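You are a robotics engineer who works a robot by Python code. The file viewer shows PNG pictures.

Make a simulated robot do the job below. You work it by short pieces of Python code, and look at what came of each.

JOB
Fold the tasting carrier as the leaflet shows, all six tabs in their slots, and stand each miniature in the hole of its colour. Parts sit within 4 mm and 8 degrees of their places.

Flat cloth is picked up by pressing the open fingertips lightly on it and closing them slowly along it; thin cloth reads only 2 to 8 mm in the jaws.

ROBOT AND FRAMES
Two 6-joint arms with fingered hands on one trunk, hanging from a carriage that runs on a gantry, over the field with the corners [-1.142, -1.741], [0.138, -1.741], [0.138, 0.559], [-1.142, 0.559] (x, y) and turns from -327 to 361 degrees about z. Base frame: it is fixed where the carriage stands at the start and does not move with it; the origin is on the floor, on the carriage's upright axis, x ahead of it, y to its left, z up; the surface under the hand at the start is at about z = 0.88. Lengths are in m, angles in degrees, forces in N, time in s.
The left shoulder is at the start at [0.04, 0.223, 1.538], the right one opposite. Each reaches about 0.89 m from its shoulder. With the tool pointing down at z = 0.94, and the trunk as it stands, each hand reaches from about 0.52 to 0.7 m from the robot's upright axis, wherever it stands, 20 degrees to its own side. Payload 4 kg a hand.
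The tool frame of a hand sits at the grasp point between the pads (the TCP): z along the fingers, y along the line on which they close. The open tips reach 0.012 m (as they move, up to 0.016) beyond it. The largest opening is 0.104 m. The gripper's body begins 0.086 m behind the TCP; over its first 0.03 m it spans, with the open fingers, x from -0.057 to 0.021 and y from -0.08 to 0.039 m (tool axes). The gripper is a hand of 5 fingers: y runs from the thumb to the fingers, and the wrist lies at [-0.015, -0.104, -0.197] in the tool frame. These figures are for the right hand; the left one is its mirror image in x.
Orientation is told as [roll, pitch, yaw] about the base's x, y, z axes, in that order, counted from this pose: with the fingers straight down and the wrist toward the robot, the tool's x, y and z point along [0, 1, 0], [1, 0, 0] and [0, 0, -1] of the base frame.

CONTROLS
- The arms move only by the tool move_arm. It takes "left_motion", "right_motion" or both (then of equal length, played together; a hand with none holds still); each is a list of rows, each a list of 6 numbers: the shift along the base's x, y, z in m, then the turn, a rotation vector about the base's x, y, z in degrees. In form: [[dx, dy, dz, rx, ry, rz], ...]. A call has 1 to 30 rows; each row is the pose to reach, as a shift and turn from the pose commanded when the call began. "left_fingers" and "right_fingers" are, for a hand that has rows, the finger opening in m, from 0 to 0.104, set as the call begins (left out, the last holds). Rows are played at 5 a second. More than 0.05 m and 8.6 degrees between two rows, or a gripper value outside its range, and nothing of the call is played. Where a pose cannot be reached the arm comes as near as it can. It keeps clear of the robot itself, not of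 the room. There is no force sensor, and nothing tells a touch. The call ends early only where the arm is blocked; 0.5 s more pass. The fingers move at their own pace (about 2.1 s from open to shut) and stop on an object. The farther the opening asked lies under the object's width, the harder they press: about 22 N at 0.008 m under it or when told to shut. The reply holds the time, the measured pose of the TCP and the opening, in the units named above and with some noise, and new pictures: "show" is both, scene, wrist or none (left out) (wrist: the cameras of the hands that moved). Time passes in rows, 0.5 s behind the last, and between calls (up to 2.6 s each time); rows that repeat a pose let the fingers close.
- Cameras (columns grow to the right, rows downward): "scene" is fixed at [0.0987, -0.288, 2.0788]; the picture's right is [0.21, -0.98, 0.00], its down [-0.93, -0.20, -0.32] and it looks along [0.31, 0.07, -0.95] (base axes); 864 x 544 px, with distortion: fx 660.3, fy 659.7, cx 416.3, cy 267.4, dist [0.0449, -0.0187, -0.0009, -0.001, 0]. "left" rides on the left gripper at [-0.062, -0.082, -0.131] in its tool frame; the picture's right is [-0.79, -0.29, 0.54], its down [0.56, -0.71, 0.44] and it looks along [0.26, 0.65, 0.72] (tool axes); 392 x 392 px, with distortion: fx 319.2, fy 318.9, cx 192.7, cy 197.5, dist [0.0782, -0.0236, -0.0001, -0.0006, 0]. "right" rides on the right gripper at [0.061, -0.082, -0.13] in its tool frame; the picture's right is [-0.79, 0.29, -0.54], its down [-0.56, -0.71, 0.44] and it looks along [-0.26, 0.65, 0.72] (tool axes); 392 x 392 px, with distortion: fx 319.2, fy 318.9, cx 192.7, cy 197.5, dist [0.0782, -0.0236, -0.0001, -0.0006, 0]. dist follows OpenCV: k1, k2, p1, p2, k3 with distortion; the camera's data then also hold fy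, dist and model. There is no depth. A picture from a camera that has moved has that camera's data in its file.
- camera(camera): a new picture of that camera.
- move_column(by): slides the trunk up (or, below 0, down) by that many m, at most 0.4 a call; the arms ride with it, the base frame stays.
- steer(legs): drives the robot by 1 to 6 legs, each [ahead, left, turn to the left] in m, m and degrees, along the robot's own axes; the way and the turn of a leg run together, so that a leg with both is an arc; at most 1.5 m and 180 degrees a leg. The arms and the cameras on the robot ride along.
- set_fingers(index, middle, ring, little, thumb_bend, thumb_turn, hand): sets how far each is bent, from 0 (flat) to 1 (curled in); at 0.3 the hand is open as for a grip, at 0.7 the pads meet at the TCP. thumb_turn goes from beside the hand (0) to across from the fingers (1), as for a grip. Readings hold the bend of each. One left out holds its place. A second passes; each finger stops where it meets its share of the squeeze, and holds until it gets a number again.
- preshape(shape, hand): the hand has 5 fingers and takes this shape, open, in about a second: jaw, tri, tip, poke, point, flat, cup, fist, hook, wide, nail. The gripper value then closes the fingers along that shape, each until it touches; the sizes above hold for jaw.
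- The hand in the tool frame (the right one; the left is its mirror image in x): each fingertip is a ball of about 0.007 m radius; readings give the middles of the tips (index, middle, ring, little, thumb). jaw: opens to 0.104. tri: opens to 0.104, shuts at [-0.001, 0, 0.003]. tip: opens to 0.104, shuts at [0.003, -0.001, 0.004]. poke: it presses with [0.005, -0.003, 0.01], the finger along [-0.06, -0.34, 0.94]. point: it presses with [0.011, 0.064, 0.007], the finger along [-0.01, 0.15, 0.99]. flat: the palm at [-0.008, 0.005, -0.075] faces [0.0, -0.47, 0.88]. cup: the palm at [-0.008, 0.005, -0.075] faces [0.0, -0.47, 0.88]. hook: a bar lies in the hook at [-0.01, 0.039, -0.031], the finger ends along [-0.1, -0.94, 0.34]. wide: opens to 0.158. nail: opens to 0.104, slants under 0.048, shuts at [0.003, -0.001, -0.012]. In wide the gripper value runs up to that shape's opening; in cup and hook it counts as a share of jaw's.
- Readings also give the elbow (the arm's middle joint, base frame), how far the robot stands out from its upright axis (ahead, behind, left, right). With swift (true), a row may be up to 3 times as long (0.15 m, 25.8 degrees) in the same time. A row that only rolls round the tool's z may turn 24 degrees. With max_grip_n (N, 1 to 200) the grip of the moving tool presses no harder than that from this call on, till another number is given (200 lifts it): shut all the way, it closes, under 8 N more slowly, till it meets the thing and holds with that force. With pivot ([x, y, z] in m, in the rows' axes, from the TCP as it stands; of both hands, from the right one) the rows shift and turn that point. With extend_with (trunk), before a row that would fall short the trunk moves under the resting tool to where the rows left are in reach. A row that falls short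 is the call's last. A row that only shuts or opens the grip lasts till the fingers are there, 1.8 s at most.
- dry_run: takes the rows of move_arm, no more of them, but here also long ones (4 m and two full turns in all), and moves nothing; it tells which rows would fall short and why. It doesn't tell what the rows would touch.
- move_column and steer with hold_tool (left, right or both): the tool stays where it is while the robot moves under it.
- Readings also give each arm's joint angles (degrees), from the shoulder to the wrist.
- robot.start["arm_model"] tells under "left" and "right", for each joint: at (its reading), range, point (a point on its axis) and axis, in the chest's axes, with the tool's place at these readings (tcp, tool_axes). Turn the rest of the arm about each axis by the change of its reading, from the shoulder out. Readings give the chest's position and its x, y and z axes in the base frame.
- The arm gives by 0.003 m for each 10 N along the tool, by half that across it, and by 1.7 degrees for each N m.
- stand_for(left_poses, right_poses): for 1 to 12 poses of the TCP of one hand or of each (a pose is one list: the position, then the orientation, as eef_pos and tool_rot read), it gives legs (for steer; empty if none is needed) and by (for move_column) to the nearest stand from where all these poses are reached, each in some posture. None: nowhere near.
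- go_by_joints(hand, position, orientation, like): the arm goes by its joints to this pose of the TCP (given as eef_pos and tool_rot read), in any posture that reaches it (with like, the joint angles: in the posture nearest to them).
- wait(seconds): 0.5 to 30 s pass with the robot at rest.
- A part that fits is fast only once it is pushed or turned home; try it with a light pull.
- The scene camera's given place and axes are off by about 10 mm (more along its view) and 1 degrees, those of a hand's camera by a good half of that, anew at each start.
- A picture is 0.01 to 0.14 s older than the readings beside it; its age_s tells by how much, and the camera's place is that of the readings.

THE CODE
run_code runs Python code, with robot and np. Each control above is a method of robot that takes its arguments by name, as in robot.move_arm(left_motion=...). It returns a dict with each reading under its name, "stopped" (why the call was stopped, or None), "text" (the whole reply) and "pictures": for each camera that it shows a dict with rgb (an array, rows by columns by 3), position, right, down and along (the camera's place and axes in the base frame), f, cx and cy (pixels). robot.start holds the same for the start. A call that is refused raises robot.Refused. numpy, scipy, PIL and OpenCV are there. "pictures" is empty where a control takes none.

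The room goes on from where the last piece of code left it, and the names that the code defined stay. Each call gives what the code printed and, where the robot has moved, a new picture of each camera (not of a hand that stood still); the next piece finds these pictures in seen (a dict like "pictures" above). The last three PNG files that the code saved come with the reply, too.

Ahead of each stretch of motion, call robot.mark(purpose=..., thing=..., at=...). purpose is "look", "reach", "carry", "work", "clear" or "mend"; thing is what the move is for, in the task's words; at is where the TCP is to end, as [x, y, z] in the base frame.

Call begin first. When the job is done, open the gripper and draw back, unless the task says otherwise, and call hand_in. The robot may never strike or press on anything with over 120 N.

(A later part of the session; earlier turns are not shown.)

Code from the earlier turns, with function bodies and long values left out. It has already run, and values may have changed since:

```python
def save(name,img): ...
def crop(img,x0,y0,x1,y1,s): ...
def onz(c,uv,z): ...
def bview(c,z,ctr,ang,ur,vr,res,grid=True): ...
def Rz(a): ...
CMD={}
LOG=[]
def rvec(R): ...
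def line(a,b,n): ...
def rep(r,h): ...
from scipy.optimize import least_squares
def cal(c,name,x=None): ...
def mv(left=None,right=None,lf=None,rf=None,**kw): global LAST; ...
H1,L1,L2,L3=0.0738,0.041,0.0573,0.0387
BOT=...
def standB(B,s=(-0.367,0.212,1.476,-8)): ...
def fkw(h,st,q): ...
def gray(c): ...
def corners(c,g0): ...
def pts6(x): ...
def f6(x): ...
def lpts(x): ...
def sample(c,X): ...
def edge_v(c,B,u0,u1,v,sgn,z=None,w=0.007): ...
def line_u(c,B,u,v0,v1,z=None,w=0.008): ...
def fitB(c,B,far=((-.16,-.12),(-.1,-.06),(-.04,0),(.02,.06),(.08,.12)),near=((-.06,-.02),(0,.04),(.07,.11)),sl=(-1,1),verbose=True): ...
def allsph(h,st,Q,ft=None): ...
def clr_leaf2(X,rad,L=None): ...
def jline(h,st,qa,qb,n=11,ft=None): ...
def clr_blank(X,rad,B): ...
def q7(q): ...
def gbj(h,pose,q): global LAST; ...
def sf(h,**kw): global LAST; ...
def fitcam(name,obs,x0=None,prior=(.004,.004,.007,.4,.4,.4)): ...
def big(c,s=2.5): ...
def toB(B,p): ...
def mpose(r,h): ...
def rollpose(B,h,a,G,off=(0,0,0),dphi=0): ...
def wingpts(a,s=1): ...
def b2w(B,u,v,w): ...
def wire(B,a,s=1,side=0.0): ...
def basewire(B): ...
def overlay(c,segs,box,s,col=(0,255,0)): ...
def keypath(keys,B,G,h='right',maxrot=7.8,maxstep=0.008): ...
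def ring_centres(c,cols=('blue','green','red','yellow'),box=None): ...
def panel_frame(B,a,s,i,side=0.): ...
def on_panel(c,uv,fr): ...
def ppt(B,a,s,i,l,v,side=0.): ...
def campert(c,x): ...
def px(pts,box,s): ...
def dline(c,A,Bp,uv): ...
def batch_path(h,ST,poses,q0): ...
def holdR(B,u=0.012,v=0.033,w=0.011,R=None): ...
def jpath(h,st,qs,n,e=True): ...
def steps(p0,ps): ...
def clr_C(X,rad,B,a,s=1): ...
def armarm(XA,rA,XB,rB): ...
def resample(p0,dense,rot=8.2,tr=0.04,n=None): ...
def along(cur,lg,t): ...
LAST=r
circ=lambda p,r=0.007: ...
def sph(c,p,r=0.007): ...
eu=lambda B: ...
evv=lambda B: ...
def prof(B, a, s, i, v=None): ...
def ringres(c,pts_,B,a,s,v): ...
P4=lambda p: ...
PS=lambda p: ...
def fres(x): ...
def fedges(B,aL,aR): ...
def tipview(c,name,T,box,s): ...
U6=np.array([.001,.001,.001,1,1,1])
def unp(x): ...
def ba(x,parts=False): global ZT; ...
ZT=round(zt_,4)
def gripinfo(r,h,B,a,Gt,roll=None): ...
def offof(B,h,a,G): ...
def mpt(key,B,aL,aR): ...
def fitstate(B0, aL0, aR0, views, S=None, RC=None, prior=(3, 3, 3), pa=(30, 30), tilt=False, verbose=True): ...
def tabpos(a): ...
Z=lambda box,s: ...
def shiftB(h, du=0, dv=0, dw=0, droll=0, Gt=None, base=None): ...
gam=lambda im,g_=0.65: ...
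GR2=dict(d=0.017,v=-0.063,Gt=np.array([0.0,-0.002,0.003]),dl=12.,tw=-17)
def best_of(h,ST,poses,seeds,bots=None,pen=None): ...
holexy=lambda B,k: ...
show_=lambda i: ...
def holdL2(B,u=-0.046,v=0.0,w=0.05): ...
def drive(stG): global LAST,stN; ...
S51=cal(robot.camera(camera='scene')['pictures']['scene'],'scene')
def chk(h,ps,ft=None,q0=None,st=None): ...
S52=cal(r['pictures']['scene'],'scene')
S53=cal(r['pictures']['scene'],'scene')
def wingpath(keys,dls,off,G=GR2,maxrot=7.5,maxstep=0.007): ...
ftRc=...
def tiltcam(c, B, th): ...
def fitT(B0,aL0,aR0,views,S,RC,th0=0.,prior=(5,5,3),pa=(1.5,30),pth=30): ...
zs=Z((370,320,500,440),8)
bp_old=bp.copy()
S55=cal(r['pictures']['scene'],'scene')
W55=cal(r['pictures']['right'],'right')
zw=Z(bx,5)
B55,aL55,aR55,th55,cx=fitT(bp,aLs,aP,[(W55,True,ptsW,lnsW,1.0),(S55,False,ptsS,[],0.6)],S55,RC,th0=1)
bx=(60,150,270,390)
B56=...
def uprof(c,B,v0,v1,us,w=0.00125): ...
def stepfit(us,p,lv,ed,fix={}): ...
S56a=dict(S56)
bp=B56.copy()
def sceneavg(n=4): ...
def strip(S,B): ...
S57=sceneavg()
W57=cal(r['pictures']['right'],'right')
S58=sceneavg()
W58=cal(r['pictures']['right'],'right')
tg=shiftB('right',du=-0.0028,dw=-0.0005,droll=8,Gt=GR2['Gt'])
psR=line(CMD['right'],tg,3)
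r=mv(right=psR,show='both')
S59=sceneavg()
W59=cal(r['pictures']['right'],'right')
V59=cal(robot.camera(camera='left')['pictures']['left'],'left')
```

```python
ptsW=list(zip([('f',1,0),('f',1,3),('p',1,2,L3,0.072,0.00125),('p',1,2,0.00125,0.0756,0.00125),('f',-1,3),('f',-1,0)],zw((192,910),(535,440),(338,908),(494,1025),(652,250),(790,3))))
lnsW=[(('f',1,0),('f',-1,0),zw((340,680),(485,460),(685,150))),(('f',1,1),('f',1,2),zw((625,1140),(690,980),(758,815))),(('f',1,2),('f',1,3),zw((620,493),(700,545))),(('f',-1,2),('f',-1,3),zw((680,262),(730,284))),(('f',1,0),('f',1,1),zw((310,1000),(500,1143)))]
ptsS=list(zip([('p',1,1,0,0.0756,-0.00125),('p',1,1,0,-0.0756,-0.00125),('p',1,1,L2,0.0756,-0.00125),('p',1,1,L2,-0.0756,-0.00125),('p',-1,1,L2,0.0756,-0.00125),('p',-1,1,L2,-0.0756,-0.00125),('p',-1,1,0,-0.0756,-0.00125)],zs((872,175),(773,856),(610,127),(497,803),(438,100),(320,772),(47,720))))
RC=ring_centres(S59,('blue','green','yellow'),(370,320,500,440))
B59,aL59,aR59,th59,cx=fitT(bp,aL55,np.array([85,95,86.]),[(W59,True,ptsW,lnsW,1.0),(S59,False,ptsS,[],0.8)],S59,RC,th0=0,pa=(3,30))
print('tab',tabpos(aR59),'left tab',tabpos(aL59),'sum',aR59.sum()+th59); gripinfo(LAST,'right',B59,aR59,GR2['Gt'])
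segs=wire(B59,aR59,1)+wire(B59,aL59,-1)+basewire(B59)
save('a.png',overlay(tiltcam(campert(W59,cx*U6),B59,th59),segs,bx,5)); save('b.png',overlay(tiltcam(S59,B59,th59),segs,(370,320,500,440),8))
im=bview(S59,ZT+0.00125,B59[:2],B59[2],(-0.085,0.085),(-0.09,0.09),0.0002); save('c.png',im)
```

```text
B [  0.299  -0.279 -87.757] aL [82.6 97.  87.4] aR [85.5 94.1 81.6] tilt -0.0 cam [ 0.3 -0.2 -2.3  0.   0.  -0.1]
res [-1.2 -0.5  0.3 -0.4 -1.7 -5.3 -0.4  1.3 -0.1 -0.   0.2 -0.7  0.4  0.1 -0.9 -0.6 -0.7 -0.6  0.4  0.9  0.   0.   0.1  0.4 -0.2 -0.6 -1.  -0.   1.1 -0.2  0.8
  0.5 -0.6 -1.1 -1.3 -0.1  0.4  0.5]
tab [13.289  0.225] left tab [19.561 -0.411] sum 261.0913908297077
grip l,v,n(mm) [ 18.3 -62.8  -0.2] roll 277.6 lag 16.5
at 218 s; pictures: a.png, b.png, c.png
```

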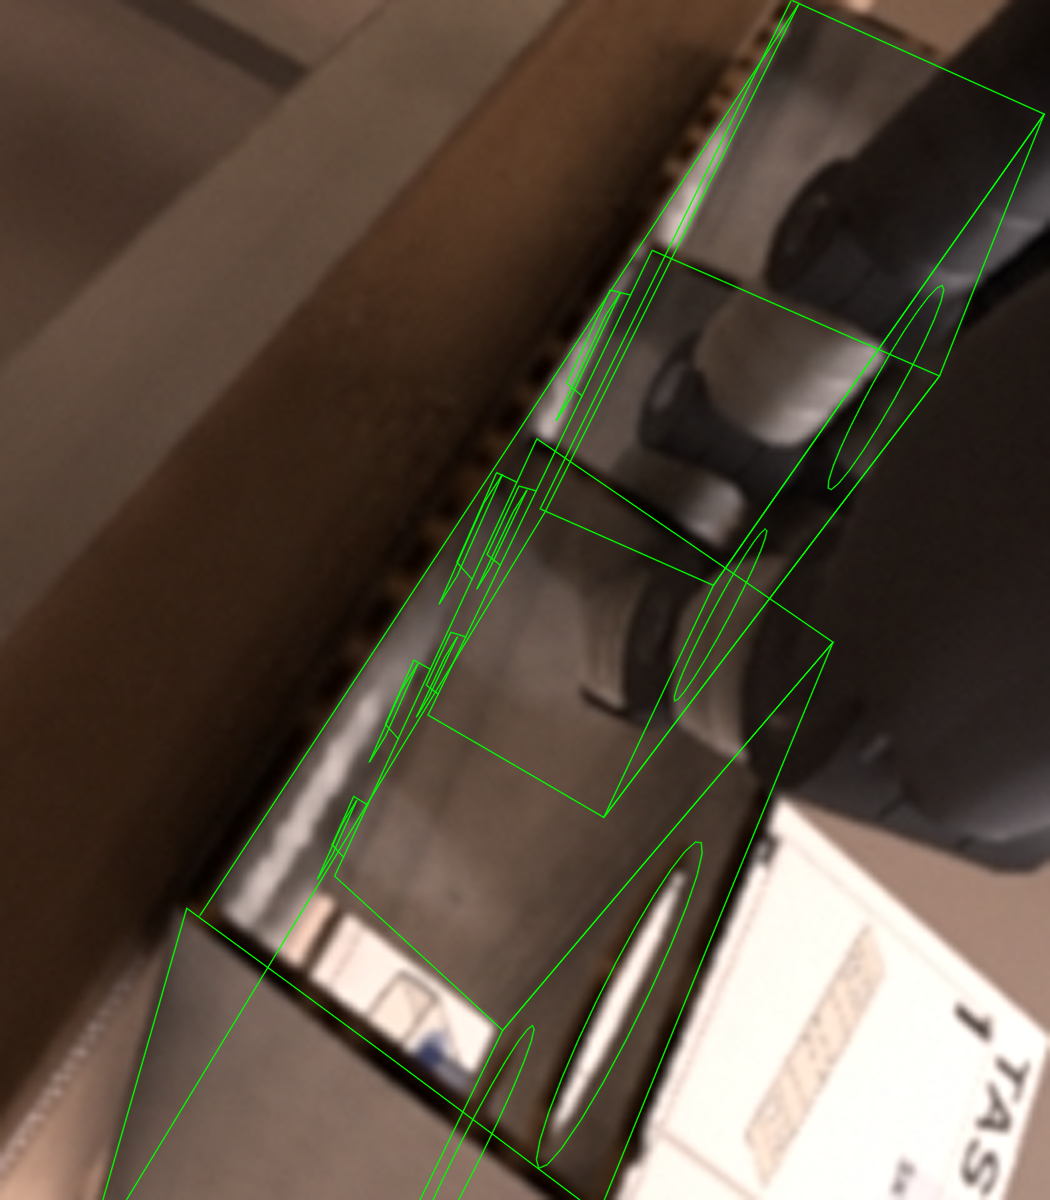

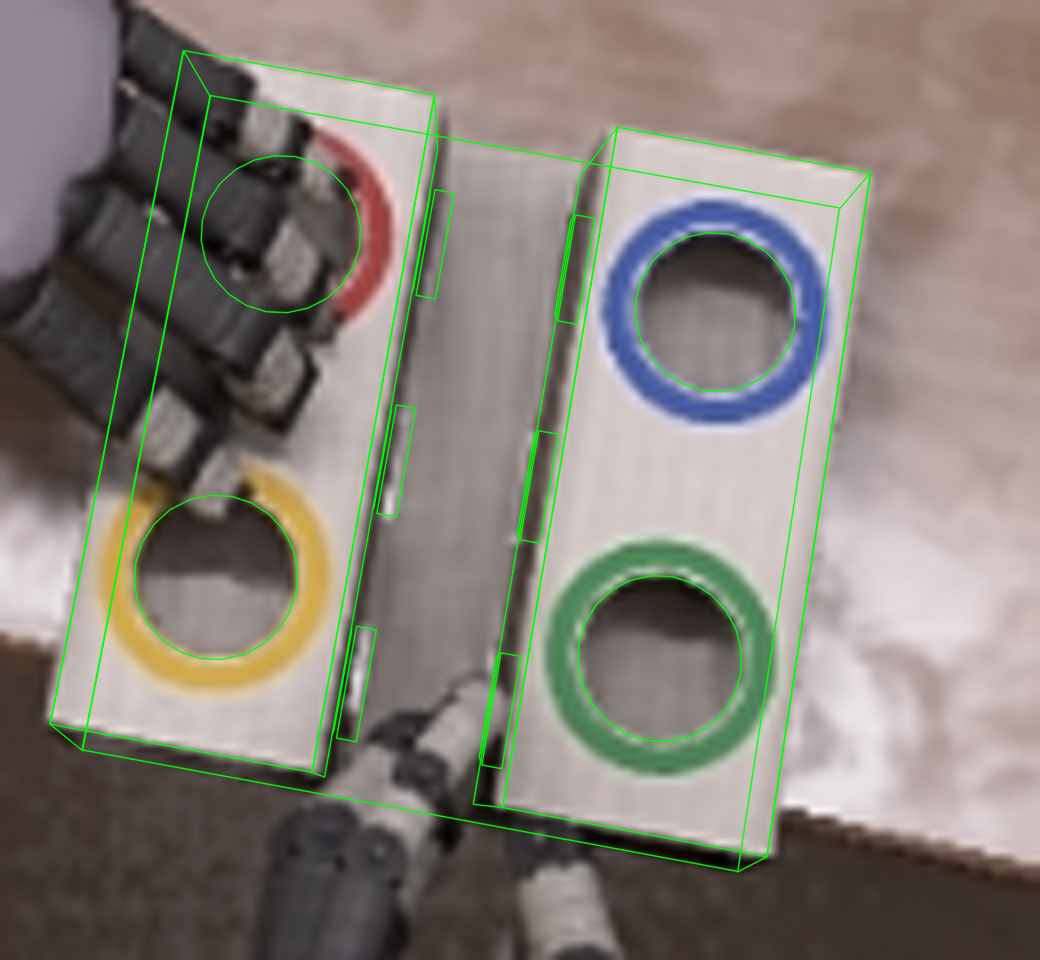

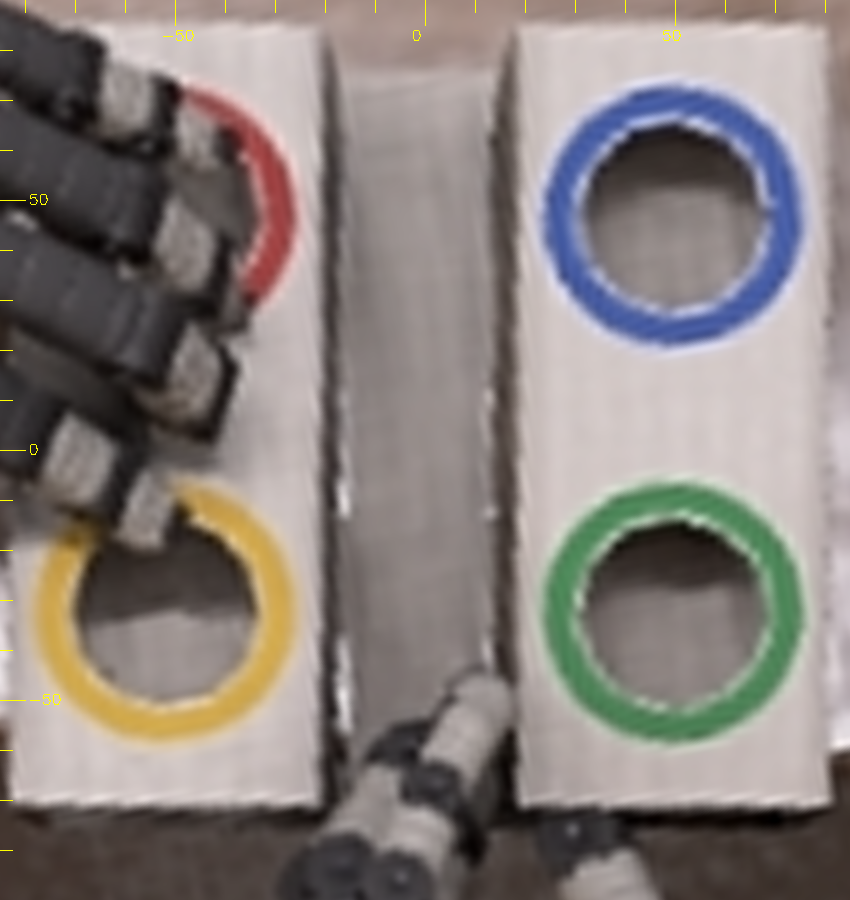

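```python
def edgepos(c,B,u0,w,v0,v1,half=0.004,sg=0.885):
    us=np.arange(u0-half,u0+half,0.0002); p=uprof(c,B,v0,v1,us,w); x,e=stepfit(us,p,[p[0],p[-1]],[u0*1000],{3:sg}); return x[2],x[0],x[1],e
def bandfit(c,B,s,v0,v1):
    # base | dark wall | top, all on the base plane; between the slots
    us=np.arange(0.008,0.027,0.0002); p=uprof(c,B,v0,v1,s*us); x,e=stepfit(us,p,[p[0],p.min(),p[-1]],[15,19]); return x.round(2),e.round(3)
def ringc(c,B,k,w=0.0423):
    pts=ring_centres(c,(k,),(330,300,540,460))[k]
    # weighted by saturation: circle fit on the top plane
    X=toB(B,np.array([onz(c,p,ZT+0.00125+w) for p in pts]))[:,:2]*1000
    s=least_squares(lambda x:np.linalg.norm(X-x[:2],axis=1)-x[2],np.r_[X.mean(0),22.]); return s.x.round(2)
for nm,S,B in (('S51',S51,bp_old),('S52',S52,bp_old),('S53',S53,bp_old),('S55',S55,B55),('S56',S56a,B56),('S58',S58,B56),('S59',S59,B59)):
    print(nm)
    if nm<'S56':
        us=np.arange(0.008,0.0235,0.0002); p=uprof(S,B,-0.009,0.006,us); x,e=stepfit(us,p,[p[0],p.max(),p[0]],[14.2,18.6]); print(' right slot',x[3:].round(2),'centre',x[3:5].mean().round(2))
    for s in (-1,1):
        if s==1 and nm<'S56': continue
        print(' band',s,bandfit(S,B,s,0.016,0.034),bandfit(S,B,s,-0.034,-0.016))
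    print(' rings',{k:ringc(S,B,k) for k in (('yellow','red') if nm=='S51' else ('yellow',) if nm<'S58' else ('yellow','green','blue'))})
```

```text
S51
 right slot [14.05 18.68  1.06] centre 16.36
 band -1 (array([ 0.6 , -6.71,  0.81, 17.69, 17.85,  1.54]), np.float64(0.018)) (array([ 0.58,  0.33,  0.75, 15.72, 19.05,  1.1 ]), np.float64(0.065))
Traceback (most recent call last):
  File "code197", line 18, in <module>
    print(' rings',{k:ringc(S,B,k) for k in (('yellow','red') if nm=='S51' else ('yellow',) if nm<'S58' else ('yellow','green','blue'))})
                      ~~~~~^^^^^^^
  File "code197", line 10, in ringc
    s=least_squares(lambda x:np.linalg.norm(X-x[:2],axis=1)-x[2],np.r_[X.mean(0),22.]); return s.x.round(2)
                                                                 ~~~~~^^^^^^^^^^^^^^^
ValueError: all the input arrays must have same number of dimensions, but the array at index 0 has 2 dimension(s) and the array at index 1 has 1 dimension(s)
at 218 s; pictures: none, as the robot has not moved
```

```python
def ringc(c,B,k,w=0.0423):
    pts=ring_centres(c,(k,),(330,300,540,460))[k]
    X=toB(B,np.array([np.ravel(onz(c,p,ZT+0.00125+w)) for p in pts]))[:,:2]*1000
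    s=least_squares(lambda x:np.linalg.norm(X-x[:2],axis=1)-x[2],np.r_[X.mean(0),22.]); return s.x.round(2)
def bandfit(c,B,s,v0,v1):
    us=np.arange(0.009,0.026,0.0002); p=uprof(c,B,v0,v1,s*us); x,e=stepfit(us,p,[p[0],0.32,p[-1]],[15,19],{1:0.32}); return x[3:].round(2)
for nm,S,B in (('S51',S51,bp_old),('S52',S52,bp_old),('S53',S53,bp_old),('S55',S55,B55),('S56',S56a,B56),('S58',S58,B56),('S59',S59,B59)):
    print(nm)
    if nm<'S56':
        us=np.arange(0.008,0.0235,0.0002); p=uprof(S,B,-0.009,0.006,us); x,e=stepfit(us,p,[p[0],p.max(),p[0]],[14.2,18.6]); print(' right slot',x[3:].round(2),'centre',x[3:5].mean().round(2))
    for s in (-1,1):
        if s==1 and nm<'S56': continue
        print(' band',s,bandfit(S,B,s,0.016,0.034),bandfit(S,B,s,-0.034,-0.016))
    print(' rings',{k:ringc(S,B,k) for k in (('yellow','red') if nm=='S51' else ('yellow',) if nm<'S58' else ('yellow','green','blue'))})
```

```text
S51
 right slot [14.05 18.68  1.06] centre 16.36
 band -1 [16.06 19.18  1.17] [15.82 19.08  1.13]
 rings {'yellow': array([-48.62, -38.4 ,  21.97]), 'red': array([-48.93,  37.89,  21.99])}
S52
 right slot [14.09 18.67  1.06] centre 16.38
 band -1 [16.11 19.06  1.15] [15.79 19.11  1.14]
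 rings {'yellow': array([-48.64, -38.4 ,  22.01])}
S53
 right slot [14.1  18.53  1.08] centre 16.31
 band -1 [15.96 18.96  1.1 ] [15.99 19.35  1.17]
 rings {'yellow': array([-49.05, -38.2 ,  22.03])}
S55
 right slot [13.5  18.48  0.92] centre 15.99
 band -1 [16.35 19.79  1.05] [15.99 19.68  1.03]
 rings {'yellow': array([-48.85, -38.51,  21.92])}
S56
 band -1 [16.22 20.16  0.91] [15.67 20.18  0.98]
 band 1 [16.62 22.8   1.39] [16.15 22.9   1.23]
 rings {'yellow': array([-49.32, -38.21,  21.94])}
S58
 band -1 [16.08 20.13  0.91] [15.29 20.27  1.  ]
 band 1 [15.06 20.18  0.97] [14.29 20.25  0.77]
 rings {'yellow': array([-49.33, -38.03,  21.98]), 'green': array([ 49.61, -38.15,  21.95]), 'blue': array([49.66, 38.39, 22.1 ])}
S59
 band -1 [16.94 20.94  0.87] [16.28 21.09  0.9 ]
 band 1 [13.87 18.46  1.07] [13.33 18.26  0.68]
 rings {'yellow': array([-50.07, -38.46,  21.82]), 'green': array([ 47.97, -38.3 ,  22.01]), 'blue': array([47.94, 38.13, 21.98])}
at 218 s; pictures: none, as the robot has not moved
```

```python
bp=B59+np.r_[-0.0012*eu(B59)[:2],0]
tg=shiftB('right',du=-0.0020,dw=0.0,droll=6,Gt=GR2['Gt'])
def yawG(p,a,Gt=GR2['Gt']): R2=Rz(a)@p[1]; return p[0]+p[1]@Gt-R2@Gt,R2
tg=yawG(tg,7); psR=line(CMD['right'],tg,3)
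Qr,XR,rR=chk('right',psR,ftRc); print(Qr[-1].round(0), (np.hypot(np.maximum(0.238-XR[-1,:,0],0),np.maximum(XR[-1,:,2]-ZT,0))-rR).round(3))
r=mv(right=psR,show='both'); rep(r,'right'); rep(r,'left')
S60=sceneavg(); W60=cal(r['pictures']['right'],'right')
def lean(S,B):
    print(' band L',bandfit(S,B,-1,0.016,0.034),bandfit(S,B,-1,-0.034,-0.016),'R',bandfit(S,B,1,0.016,0.034),bandfit(S,B,1,-0.034,-0.016))
    rc={k:ringc(S,B,k) for k in ('yellow','green','blue')}; print(' rings',rc,'dist',(rc['green'][0]-rc['yellow'][0]).round(2))
lean(S60,bp)
save('b.png',crop(S60['rgb'],370,320,500,440,8))
save('c.png',gam(crop(W60['rgb'],*bx,5)))
V60=cal(robot.camera(camera='left')['pictures']['left'],'left'); save('a.png',big(V60))
```

```text
right ok True q end [-28.   4.  85. -82.  41. -27.] room [9. 9. 9.] leaf 295.0
[-28.   4.  85. -82.  41. -27.] [0.46  0.368 0.313 0.244 0.166 0.158 0.125 0.123 0.076 0.055 0.1   0.047 0.009 0.023 0.04  0.059 0.016 0.024 0.048 0.071 0.053 0.088]
t 219.0 right [0.2328, -0.2946, 0.9046] [-72.6, 14.0, 102.0] err [-2.7 -0.9 -2.9  0.  -0.2 -0.3] open 0.0 q [-29.0, 3.5, 0.0, 84.6, -80.8, 40.5, -28.6] tipz [0.897 0.913 0.929 0.948 0.904]
t 219.0 left [0.2996, -0.174, 0.9168] [-5.8, -16.9, -103.3] err [ 3.5  2.7  5.5 -0.9  0.  -0.2] open 0.0983 q [22.5, -6.6, 0.0, 47.3, -135.7, 91.3, 70.9] tipz [0.932 0.929 0.93  0.945 0.898]
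 band L [15.95 19.99  0.85] [15.84 20.67  0.8 ] R [14.7  18.79  1.04] [13.83 18.08  0.69]
 rings {'yellow': array([-49.62, -38.  ,  21.89]), 'green': array([ 47.66, -39.01,  22.07]), 'blue': array([48.39, 37.39, 21.97])} dist 97.28
at 219 s; pictures: scene, right, b.png, c.png, a.png
```

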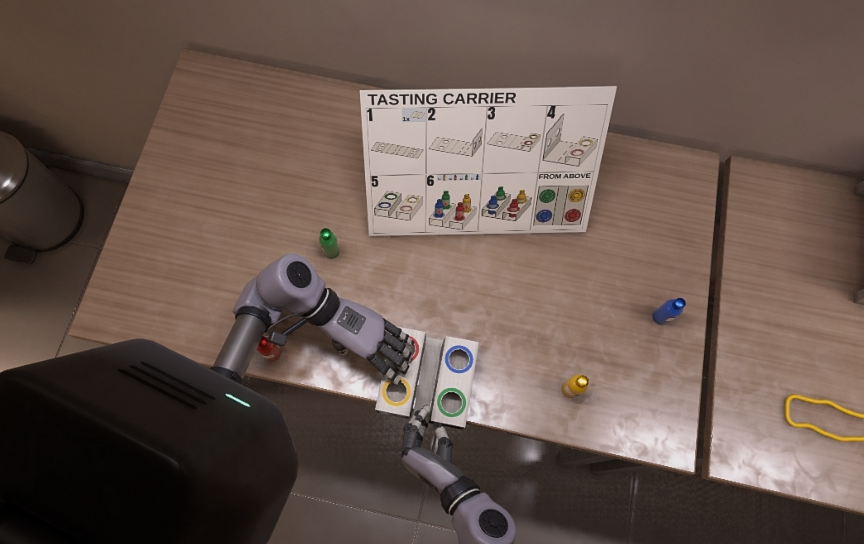

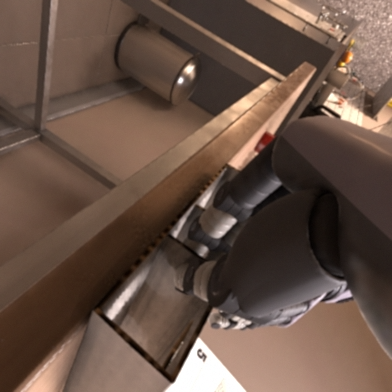

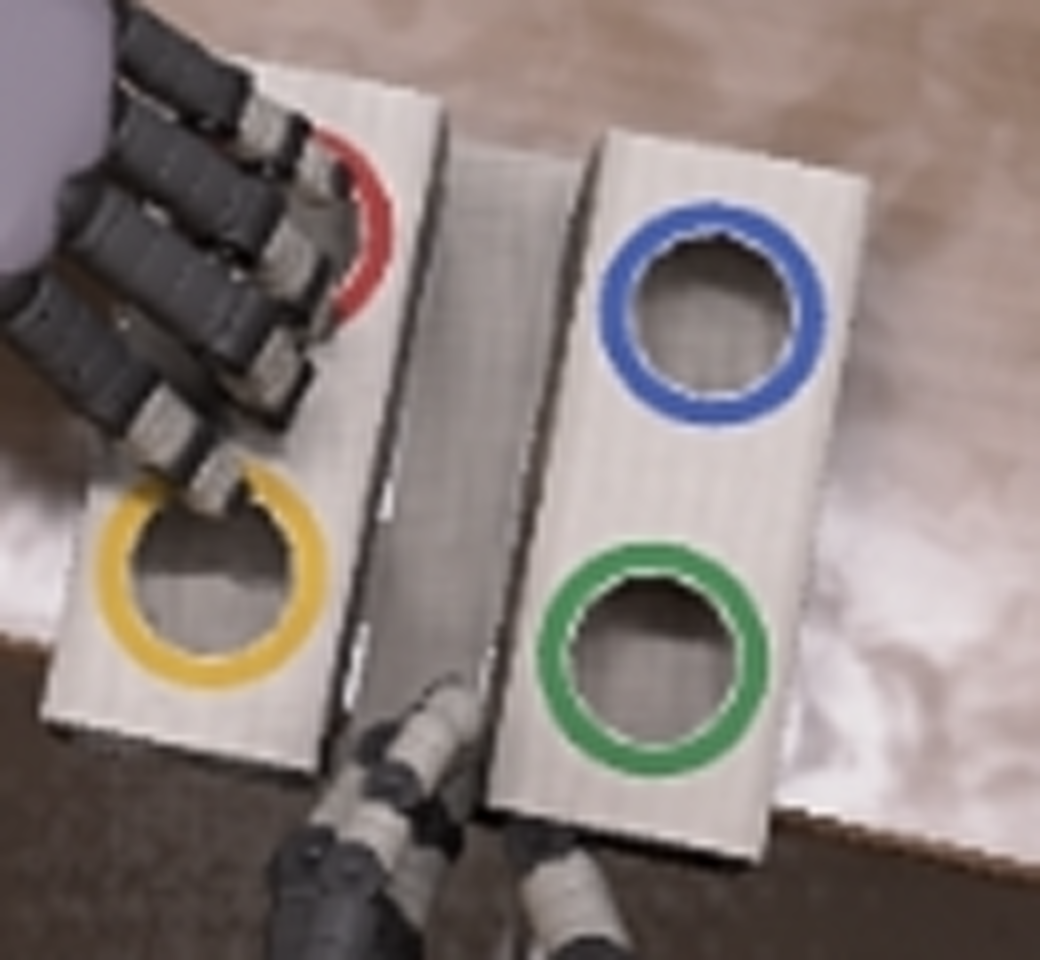

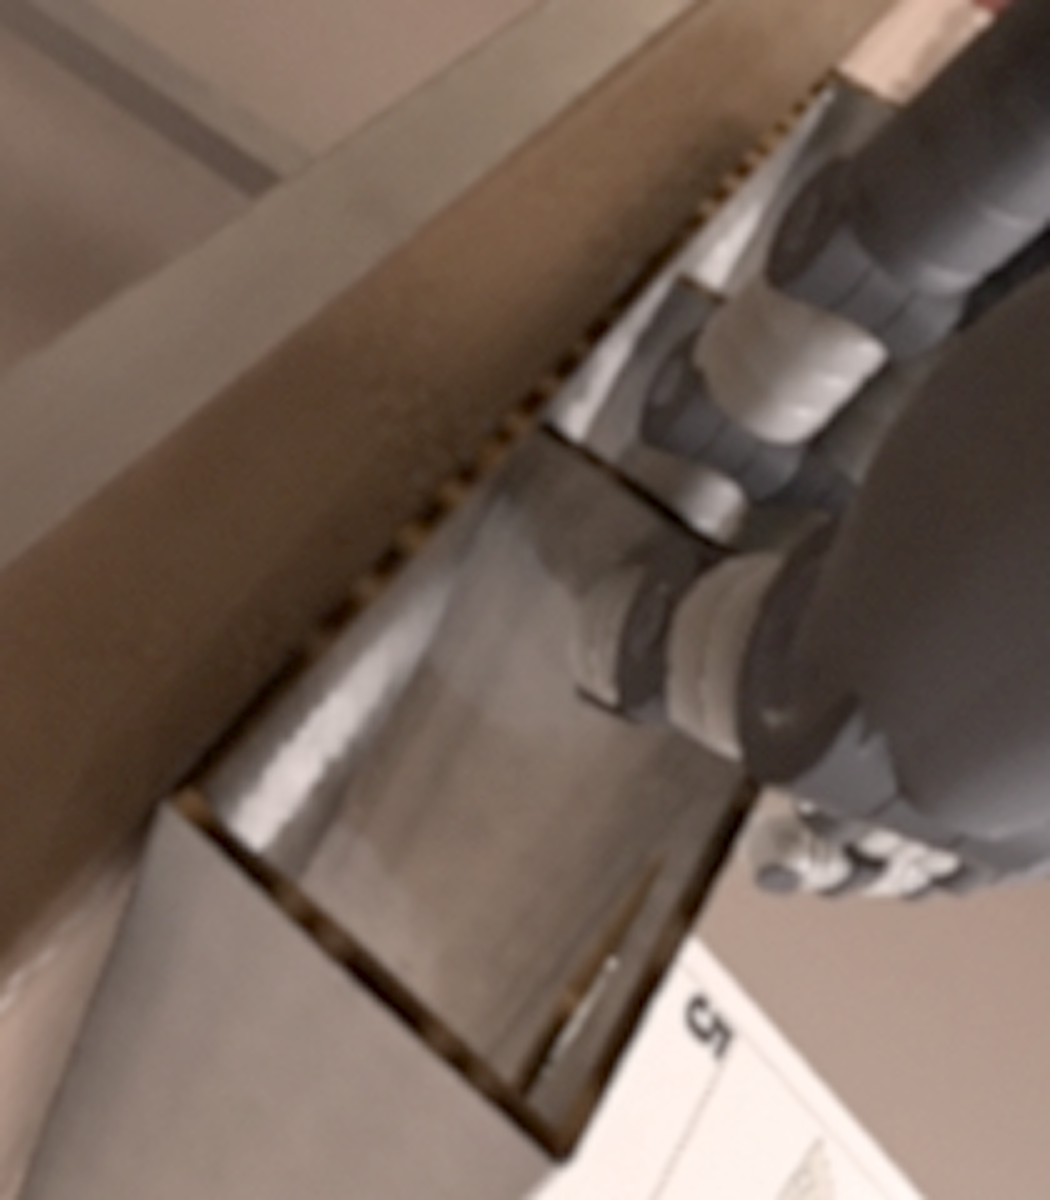

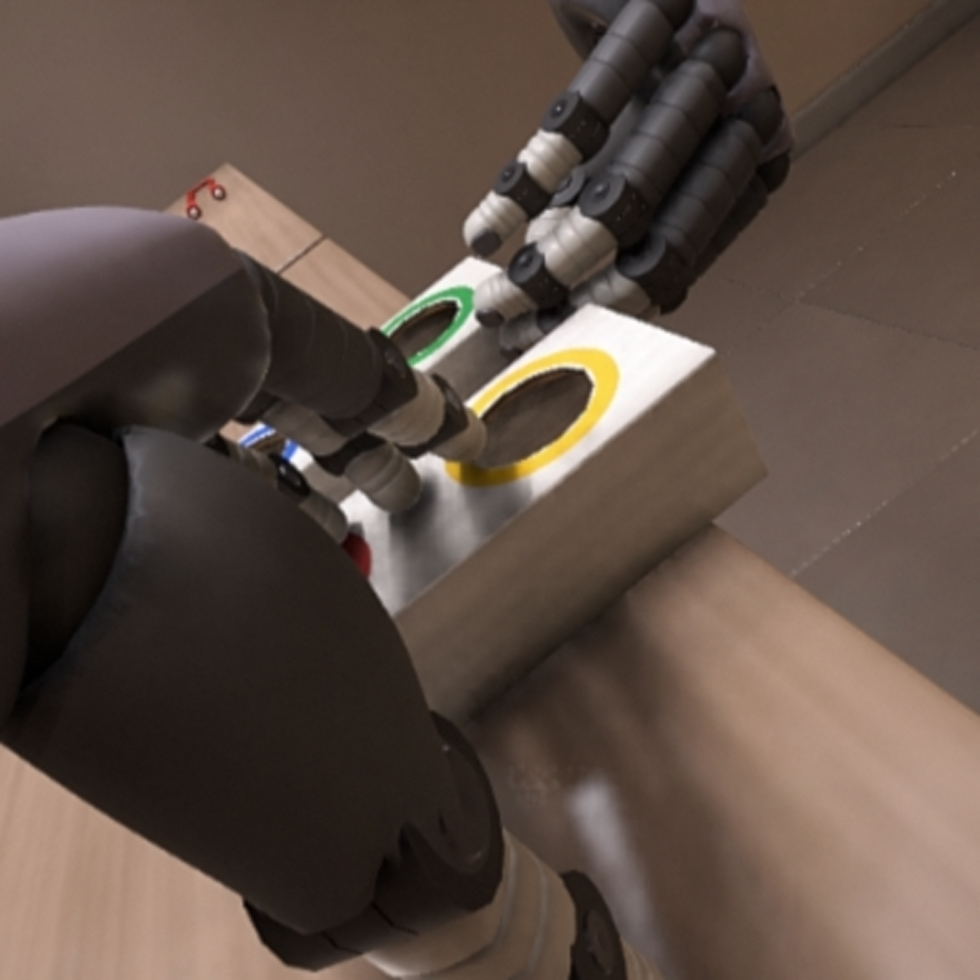

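```python
tg=yawG(shiftB('right',du=-0.0028,dw=0.0008,droll=1,Gt=GR2['Gt']),3); psR=line(CMD['right'],tg,2)
r=mv(right=psR,show='both'); rep(r,'right'); rep(r,'left')
S61=sceneavg(); W61=cal(r['pictures']['right'],'right')
def poseB(S,B,ul=-48.8):
    rc={k:ringc(S,B,k) for k in ('yellow','green','blue')}
    d1=rc['blue']-rc['green']; d2=rc['green']-rc['yellow']
    a=(np.degrees(np.arctan2(-d1[0],d1[1]))*0.4+np.degrees(np.arctan2(d2[1],d2[0]))*0.6)
    y=b2w(B,rc['yellow'][0]/1000,rc['yellow'][1]/1000,0)[:2]; B2=np.r_[0,0,B[2]+a]; B2[:2]=y-b2w(B2,ul/1000,-0.0384,0)[:2]; return B2
for S in (S59,S60,S61):
    B_=poseB(S,bp); print(B_.round(4)); lean(S,B_)
save('b.png',crop(S61['rgb'],370,320,500,440,8))
save('c.png',gam(crop(W61['rgb'],*bx,5)))
```

```text
t 219.9 right [0.2328, -0.2933, 0.9074] [-72.9, 14.8, 104.6] err [-2.5 -2.2 -0.9  0.3 -0.6 -0.6] open 0.0 q [-28.4, 4.5, 0.0, 84.4, -81.9, 42.4, -28.5] tipz [0.9   0.915 0.931 0.95  0.907]
t 219.9 left [0.3004, -0.1741, 0.9175] [-5.7, -17.0, -103.4] err [ 4.3  2.6  6.2 -1.  -0.1 -0.3] open 0.0983 q [22.5, -6.6, 0.0, 47.4, -135.5, 91.4, 71.0] tipz [0.932 0.929 0.931 0.946 0.898]
[  0.299  -0.277 -87.692]
 band L [15.62 19.62  0.88] [15.16 19.77  0.86] R [15.22 19.75  1.02] [14.6  19.63  0.74]
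 rings {'yellow': array([-48.8 , -38.4 ,  21.82]), 'green': array([ 49.24, -38.35,  22.01]), 'blue': array([49.3 , 38.08, 21.98])} dist 98.04
[  0.298  -0.277 -88.333]
 band L [15.77 19.81  0.86] [15.22 19.96  0.78] R [14.87 18.97  1.03] [14.52 18.82  0.73]
 rings {'yellow': array([-48.8 , -38.4 ,  21.89]), 'green': array([ 48.48, -38.43,  22.07]), 'blue': array([48.45, 37.97, 21.97])} dist 97.28
[  0.299  -0.276 -88.434]
 band L [15.86 19.79  0.93] [15.2  19.96  0.72] R [15.12 18.89  1.13] [14.71 18.84  0.72]
 rings {'yellow': array([-48.8 , -38.4 ,  21.83]), 'green': array([ 48.38, -38.35,  22.  ]), 'blue': array([48.45, 38.1 , 22.02])} dist 97.18
at 220 s; pictures: scene, b.png, c.png
```

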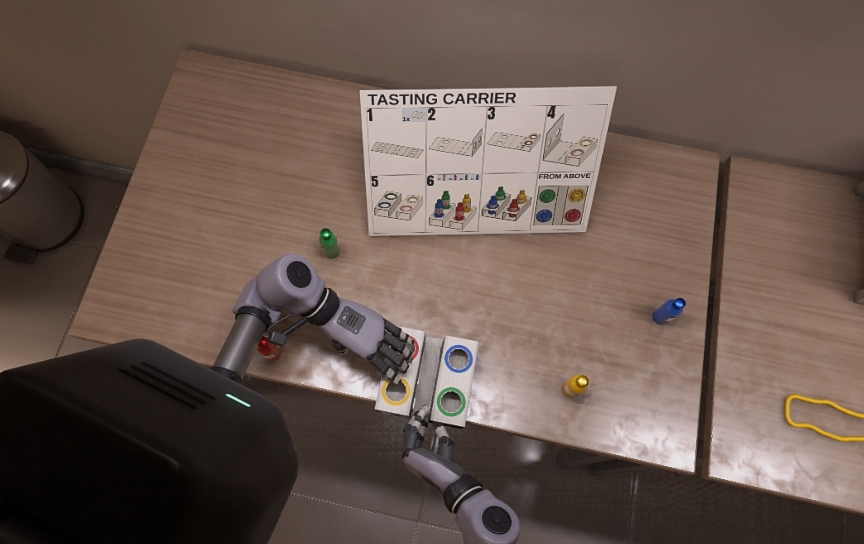

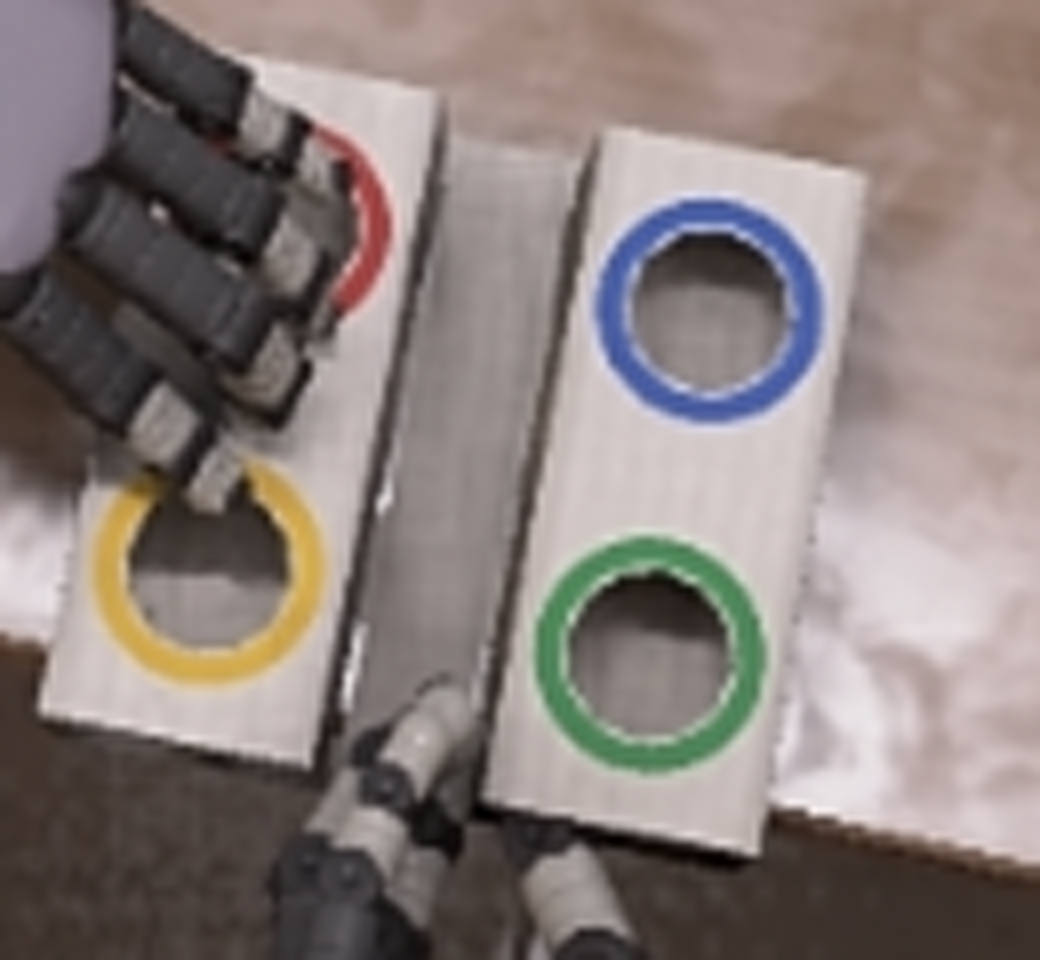

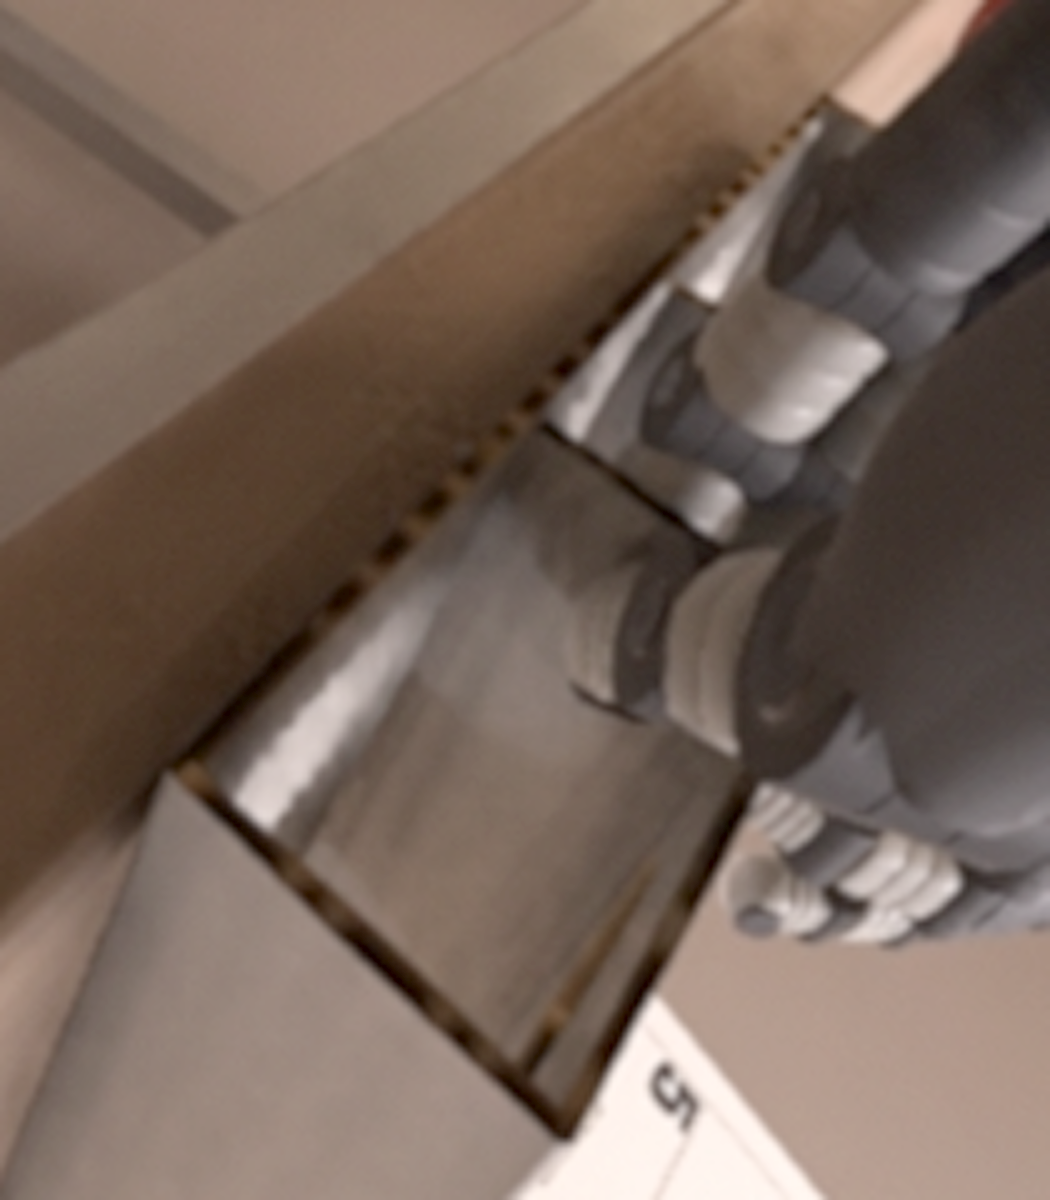

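```python
bp=poseB(S61,bp); aRs=np.array([85.6,94.4,85.4])
print(tabpos(aRs)); gripinfo(LAST,'right',bp,aRs,GR2['Gt'])
pN=rollpose(bp,'right',aRs,dict(GR2,d=0.018,dl=4.5)); pN=yawG((pN[0]+[0.0012,-0.0008,0.0010],pN[1]),9)
G0=lambda p:toB(bp,p[0]+p[1]@GR2['Gt'])*1000
print('now cmd',G0(CMD['right']).round(1),'meas',G0(mpose(LAST,'right')).round(1),'neutral',G0(pN).round(1),rvec(pN[1]@CMD['right'][1].T).round(1))
for r_ in LOG[-9:]:
    print(r_['time'],G0(mpose(r_,'right')).round(1))
```

```text
[16.309 -0.587]
grip l,v,n(mm) [ 15.6 -63.6   1.5] roll 285.2 lag 19.8
now cmd [ 14.7 -61.1  26.3] meas [ 16.9 -63.6  25.4] neutral [ 19.  -61.8  23.9] [14.9  2.6 -4.7]
207.9 [ 59.7 -60.5  65.2]
211.6 [ 50.1 -61.2  40.2]
213.2 [ 36.1 -62.   29.5]
214.5 [ 26.9 -63.4  29. ]
216.0 [ 22.  -63.1  26.9]
216.6 [ 22.3 -63.4  24.7]
217.7 [ 20.3 -63.3  23.2]
219.0 [ 18.4 -63.7  22.6]
219.9 [ 16.9 -63.6  25.4]
at 220 s; pictures: none, as the robot has not moved
```

```python
pD=shiftB('right',dw=-0.0055); pN=(pN[0]+[0,0,0.0008],pN[1])
psR=line(CMD['right'],pD,2)+[pD]+line(pD,pN,4)
print(steps(CMD['right'],psR))
r=mv(right=psR,show='both'); rep(r,'right'); rep(r,'left'); print(G0(mpose(r,'right')).round(1))
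S62=sceneavg(); W62=cal(r['pictures']['right'],'right')
B_=poseB(S62,bp); print(B_.round(4)); lean(S62,B_)
save('b.png',crop(S62['rgb'],370,320,500,440,8))
save('c.png',gam(crop(W62['rgb'],*bx,5)))
```

```text
(np.float64(0.003), np.float64(4.8))
t 221.5 right [0.2329, -0.2964, 0.9043] [-73.1, 0.2, 100.7] err [-1.9 -1.1 -3.  -0.3 -0.2  0.1] open 0.0 q [-26.8, 3.9, 0.0, 78.6, -68.0, 48.3, -29.3] tipz [0.897 0.913 0.929 0.949 0.905]
t 221.5 left [0.3013, -0.1729, 0.9169] [-5.8, -16.7, -102.9] err [ 5.2  3.8  5.6 -0.7 -0.   0.2] open 0.0987 q [22.4, -6.6, 0.0, 47.5, -135.6, 91.1, 71.2] tipz [0.932 0.931 0.93  0.945 0.898]
[ 20.1 -63.7  21.8]
[  0.299  -0.278 -88.812]
 band L [15.82 19.93  0.91] [15.17 19.82  0.83] R [14.82 18.92  0.96] [14.48 18.85  0.72]
 rings {'yellow': array([-48.8 , -38.4 ,  21.85]), 'green': array([ 48.5 , -38.39,  21.96]), 'blue': array([48.51, 38.25, 22.01])} dist 97.3
at 221 s; pictures: scene, right, b.png, c.png
```

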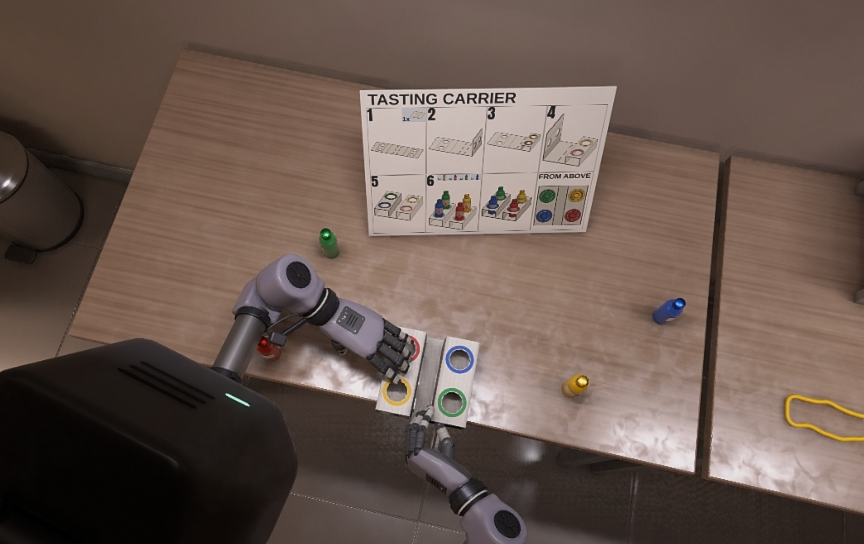

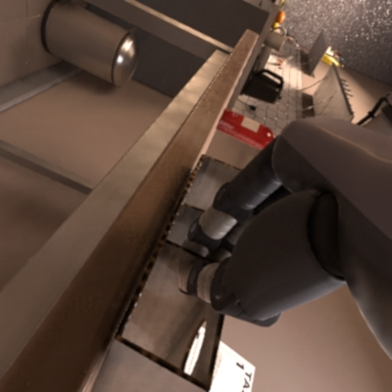

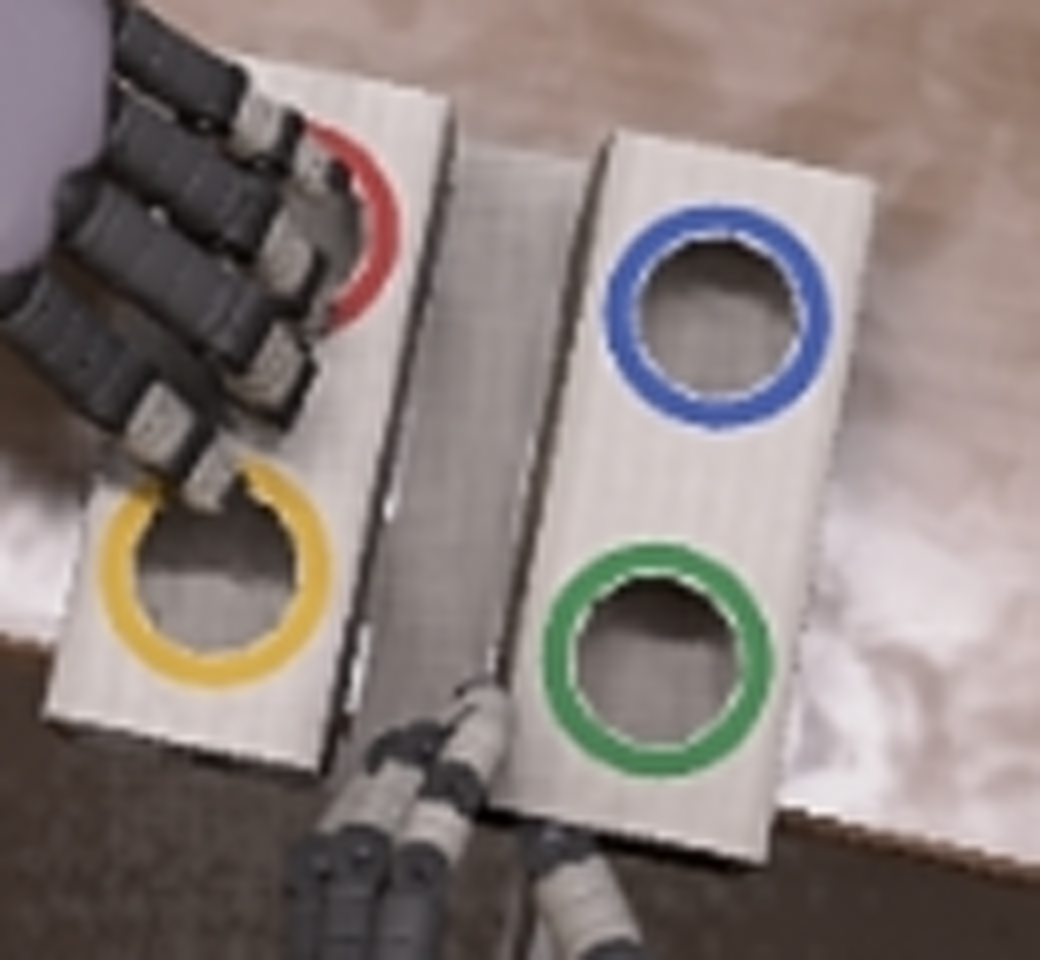

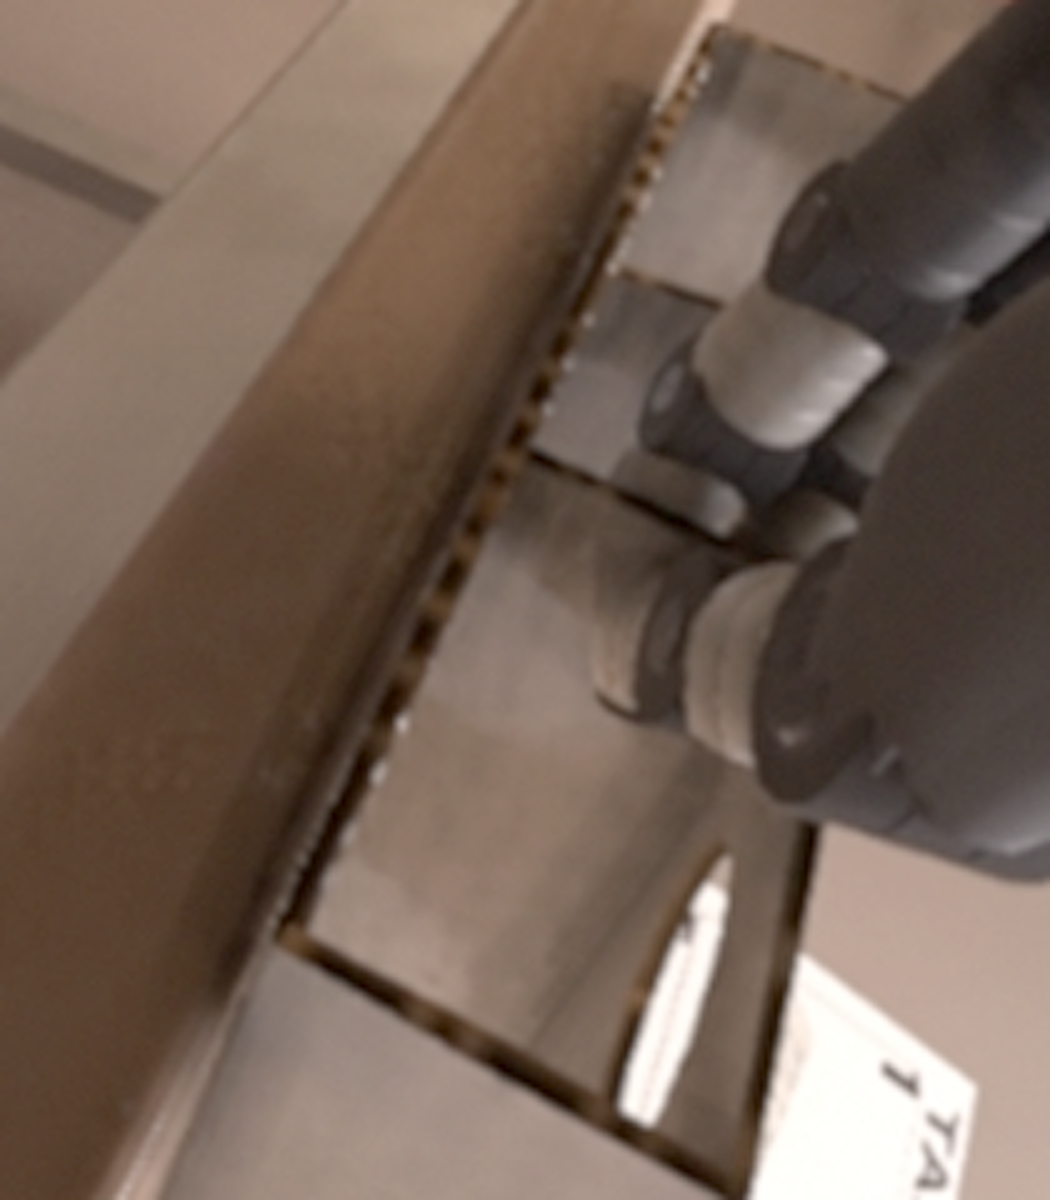

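```python
bp=B_.copy()
ims=[crop(S51['rgb'],x-25,y-25,x+25,y+25,9) for x,y in ((329,243),(267,348),(669,310),(576,385))]
save('a.png',np.vstack([np.hstack(ims[:2]),np.hstack(ims[2:])]))
save('b.png',gam(crop(W55['rgb'],205,60,305,140,10),0.7))
save('c.png',crop(S51['rgb'],365,160,595,240,5))
print(BOT)
```

```text
{'green': array([ 0.503, -0.042]), 'red': array([0.285, 0.01 ]), 'blue': array([ 0.512, -0.678]), 'yellow': array([ 0.341, -0.533])}
at 221 s; pictures: a.png, b.png, c.png
```

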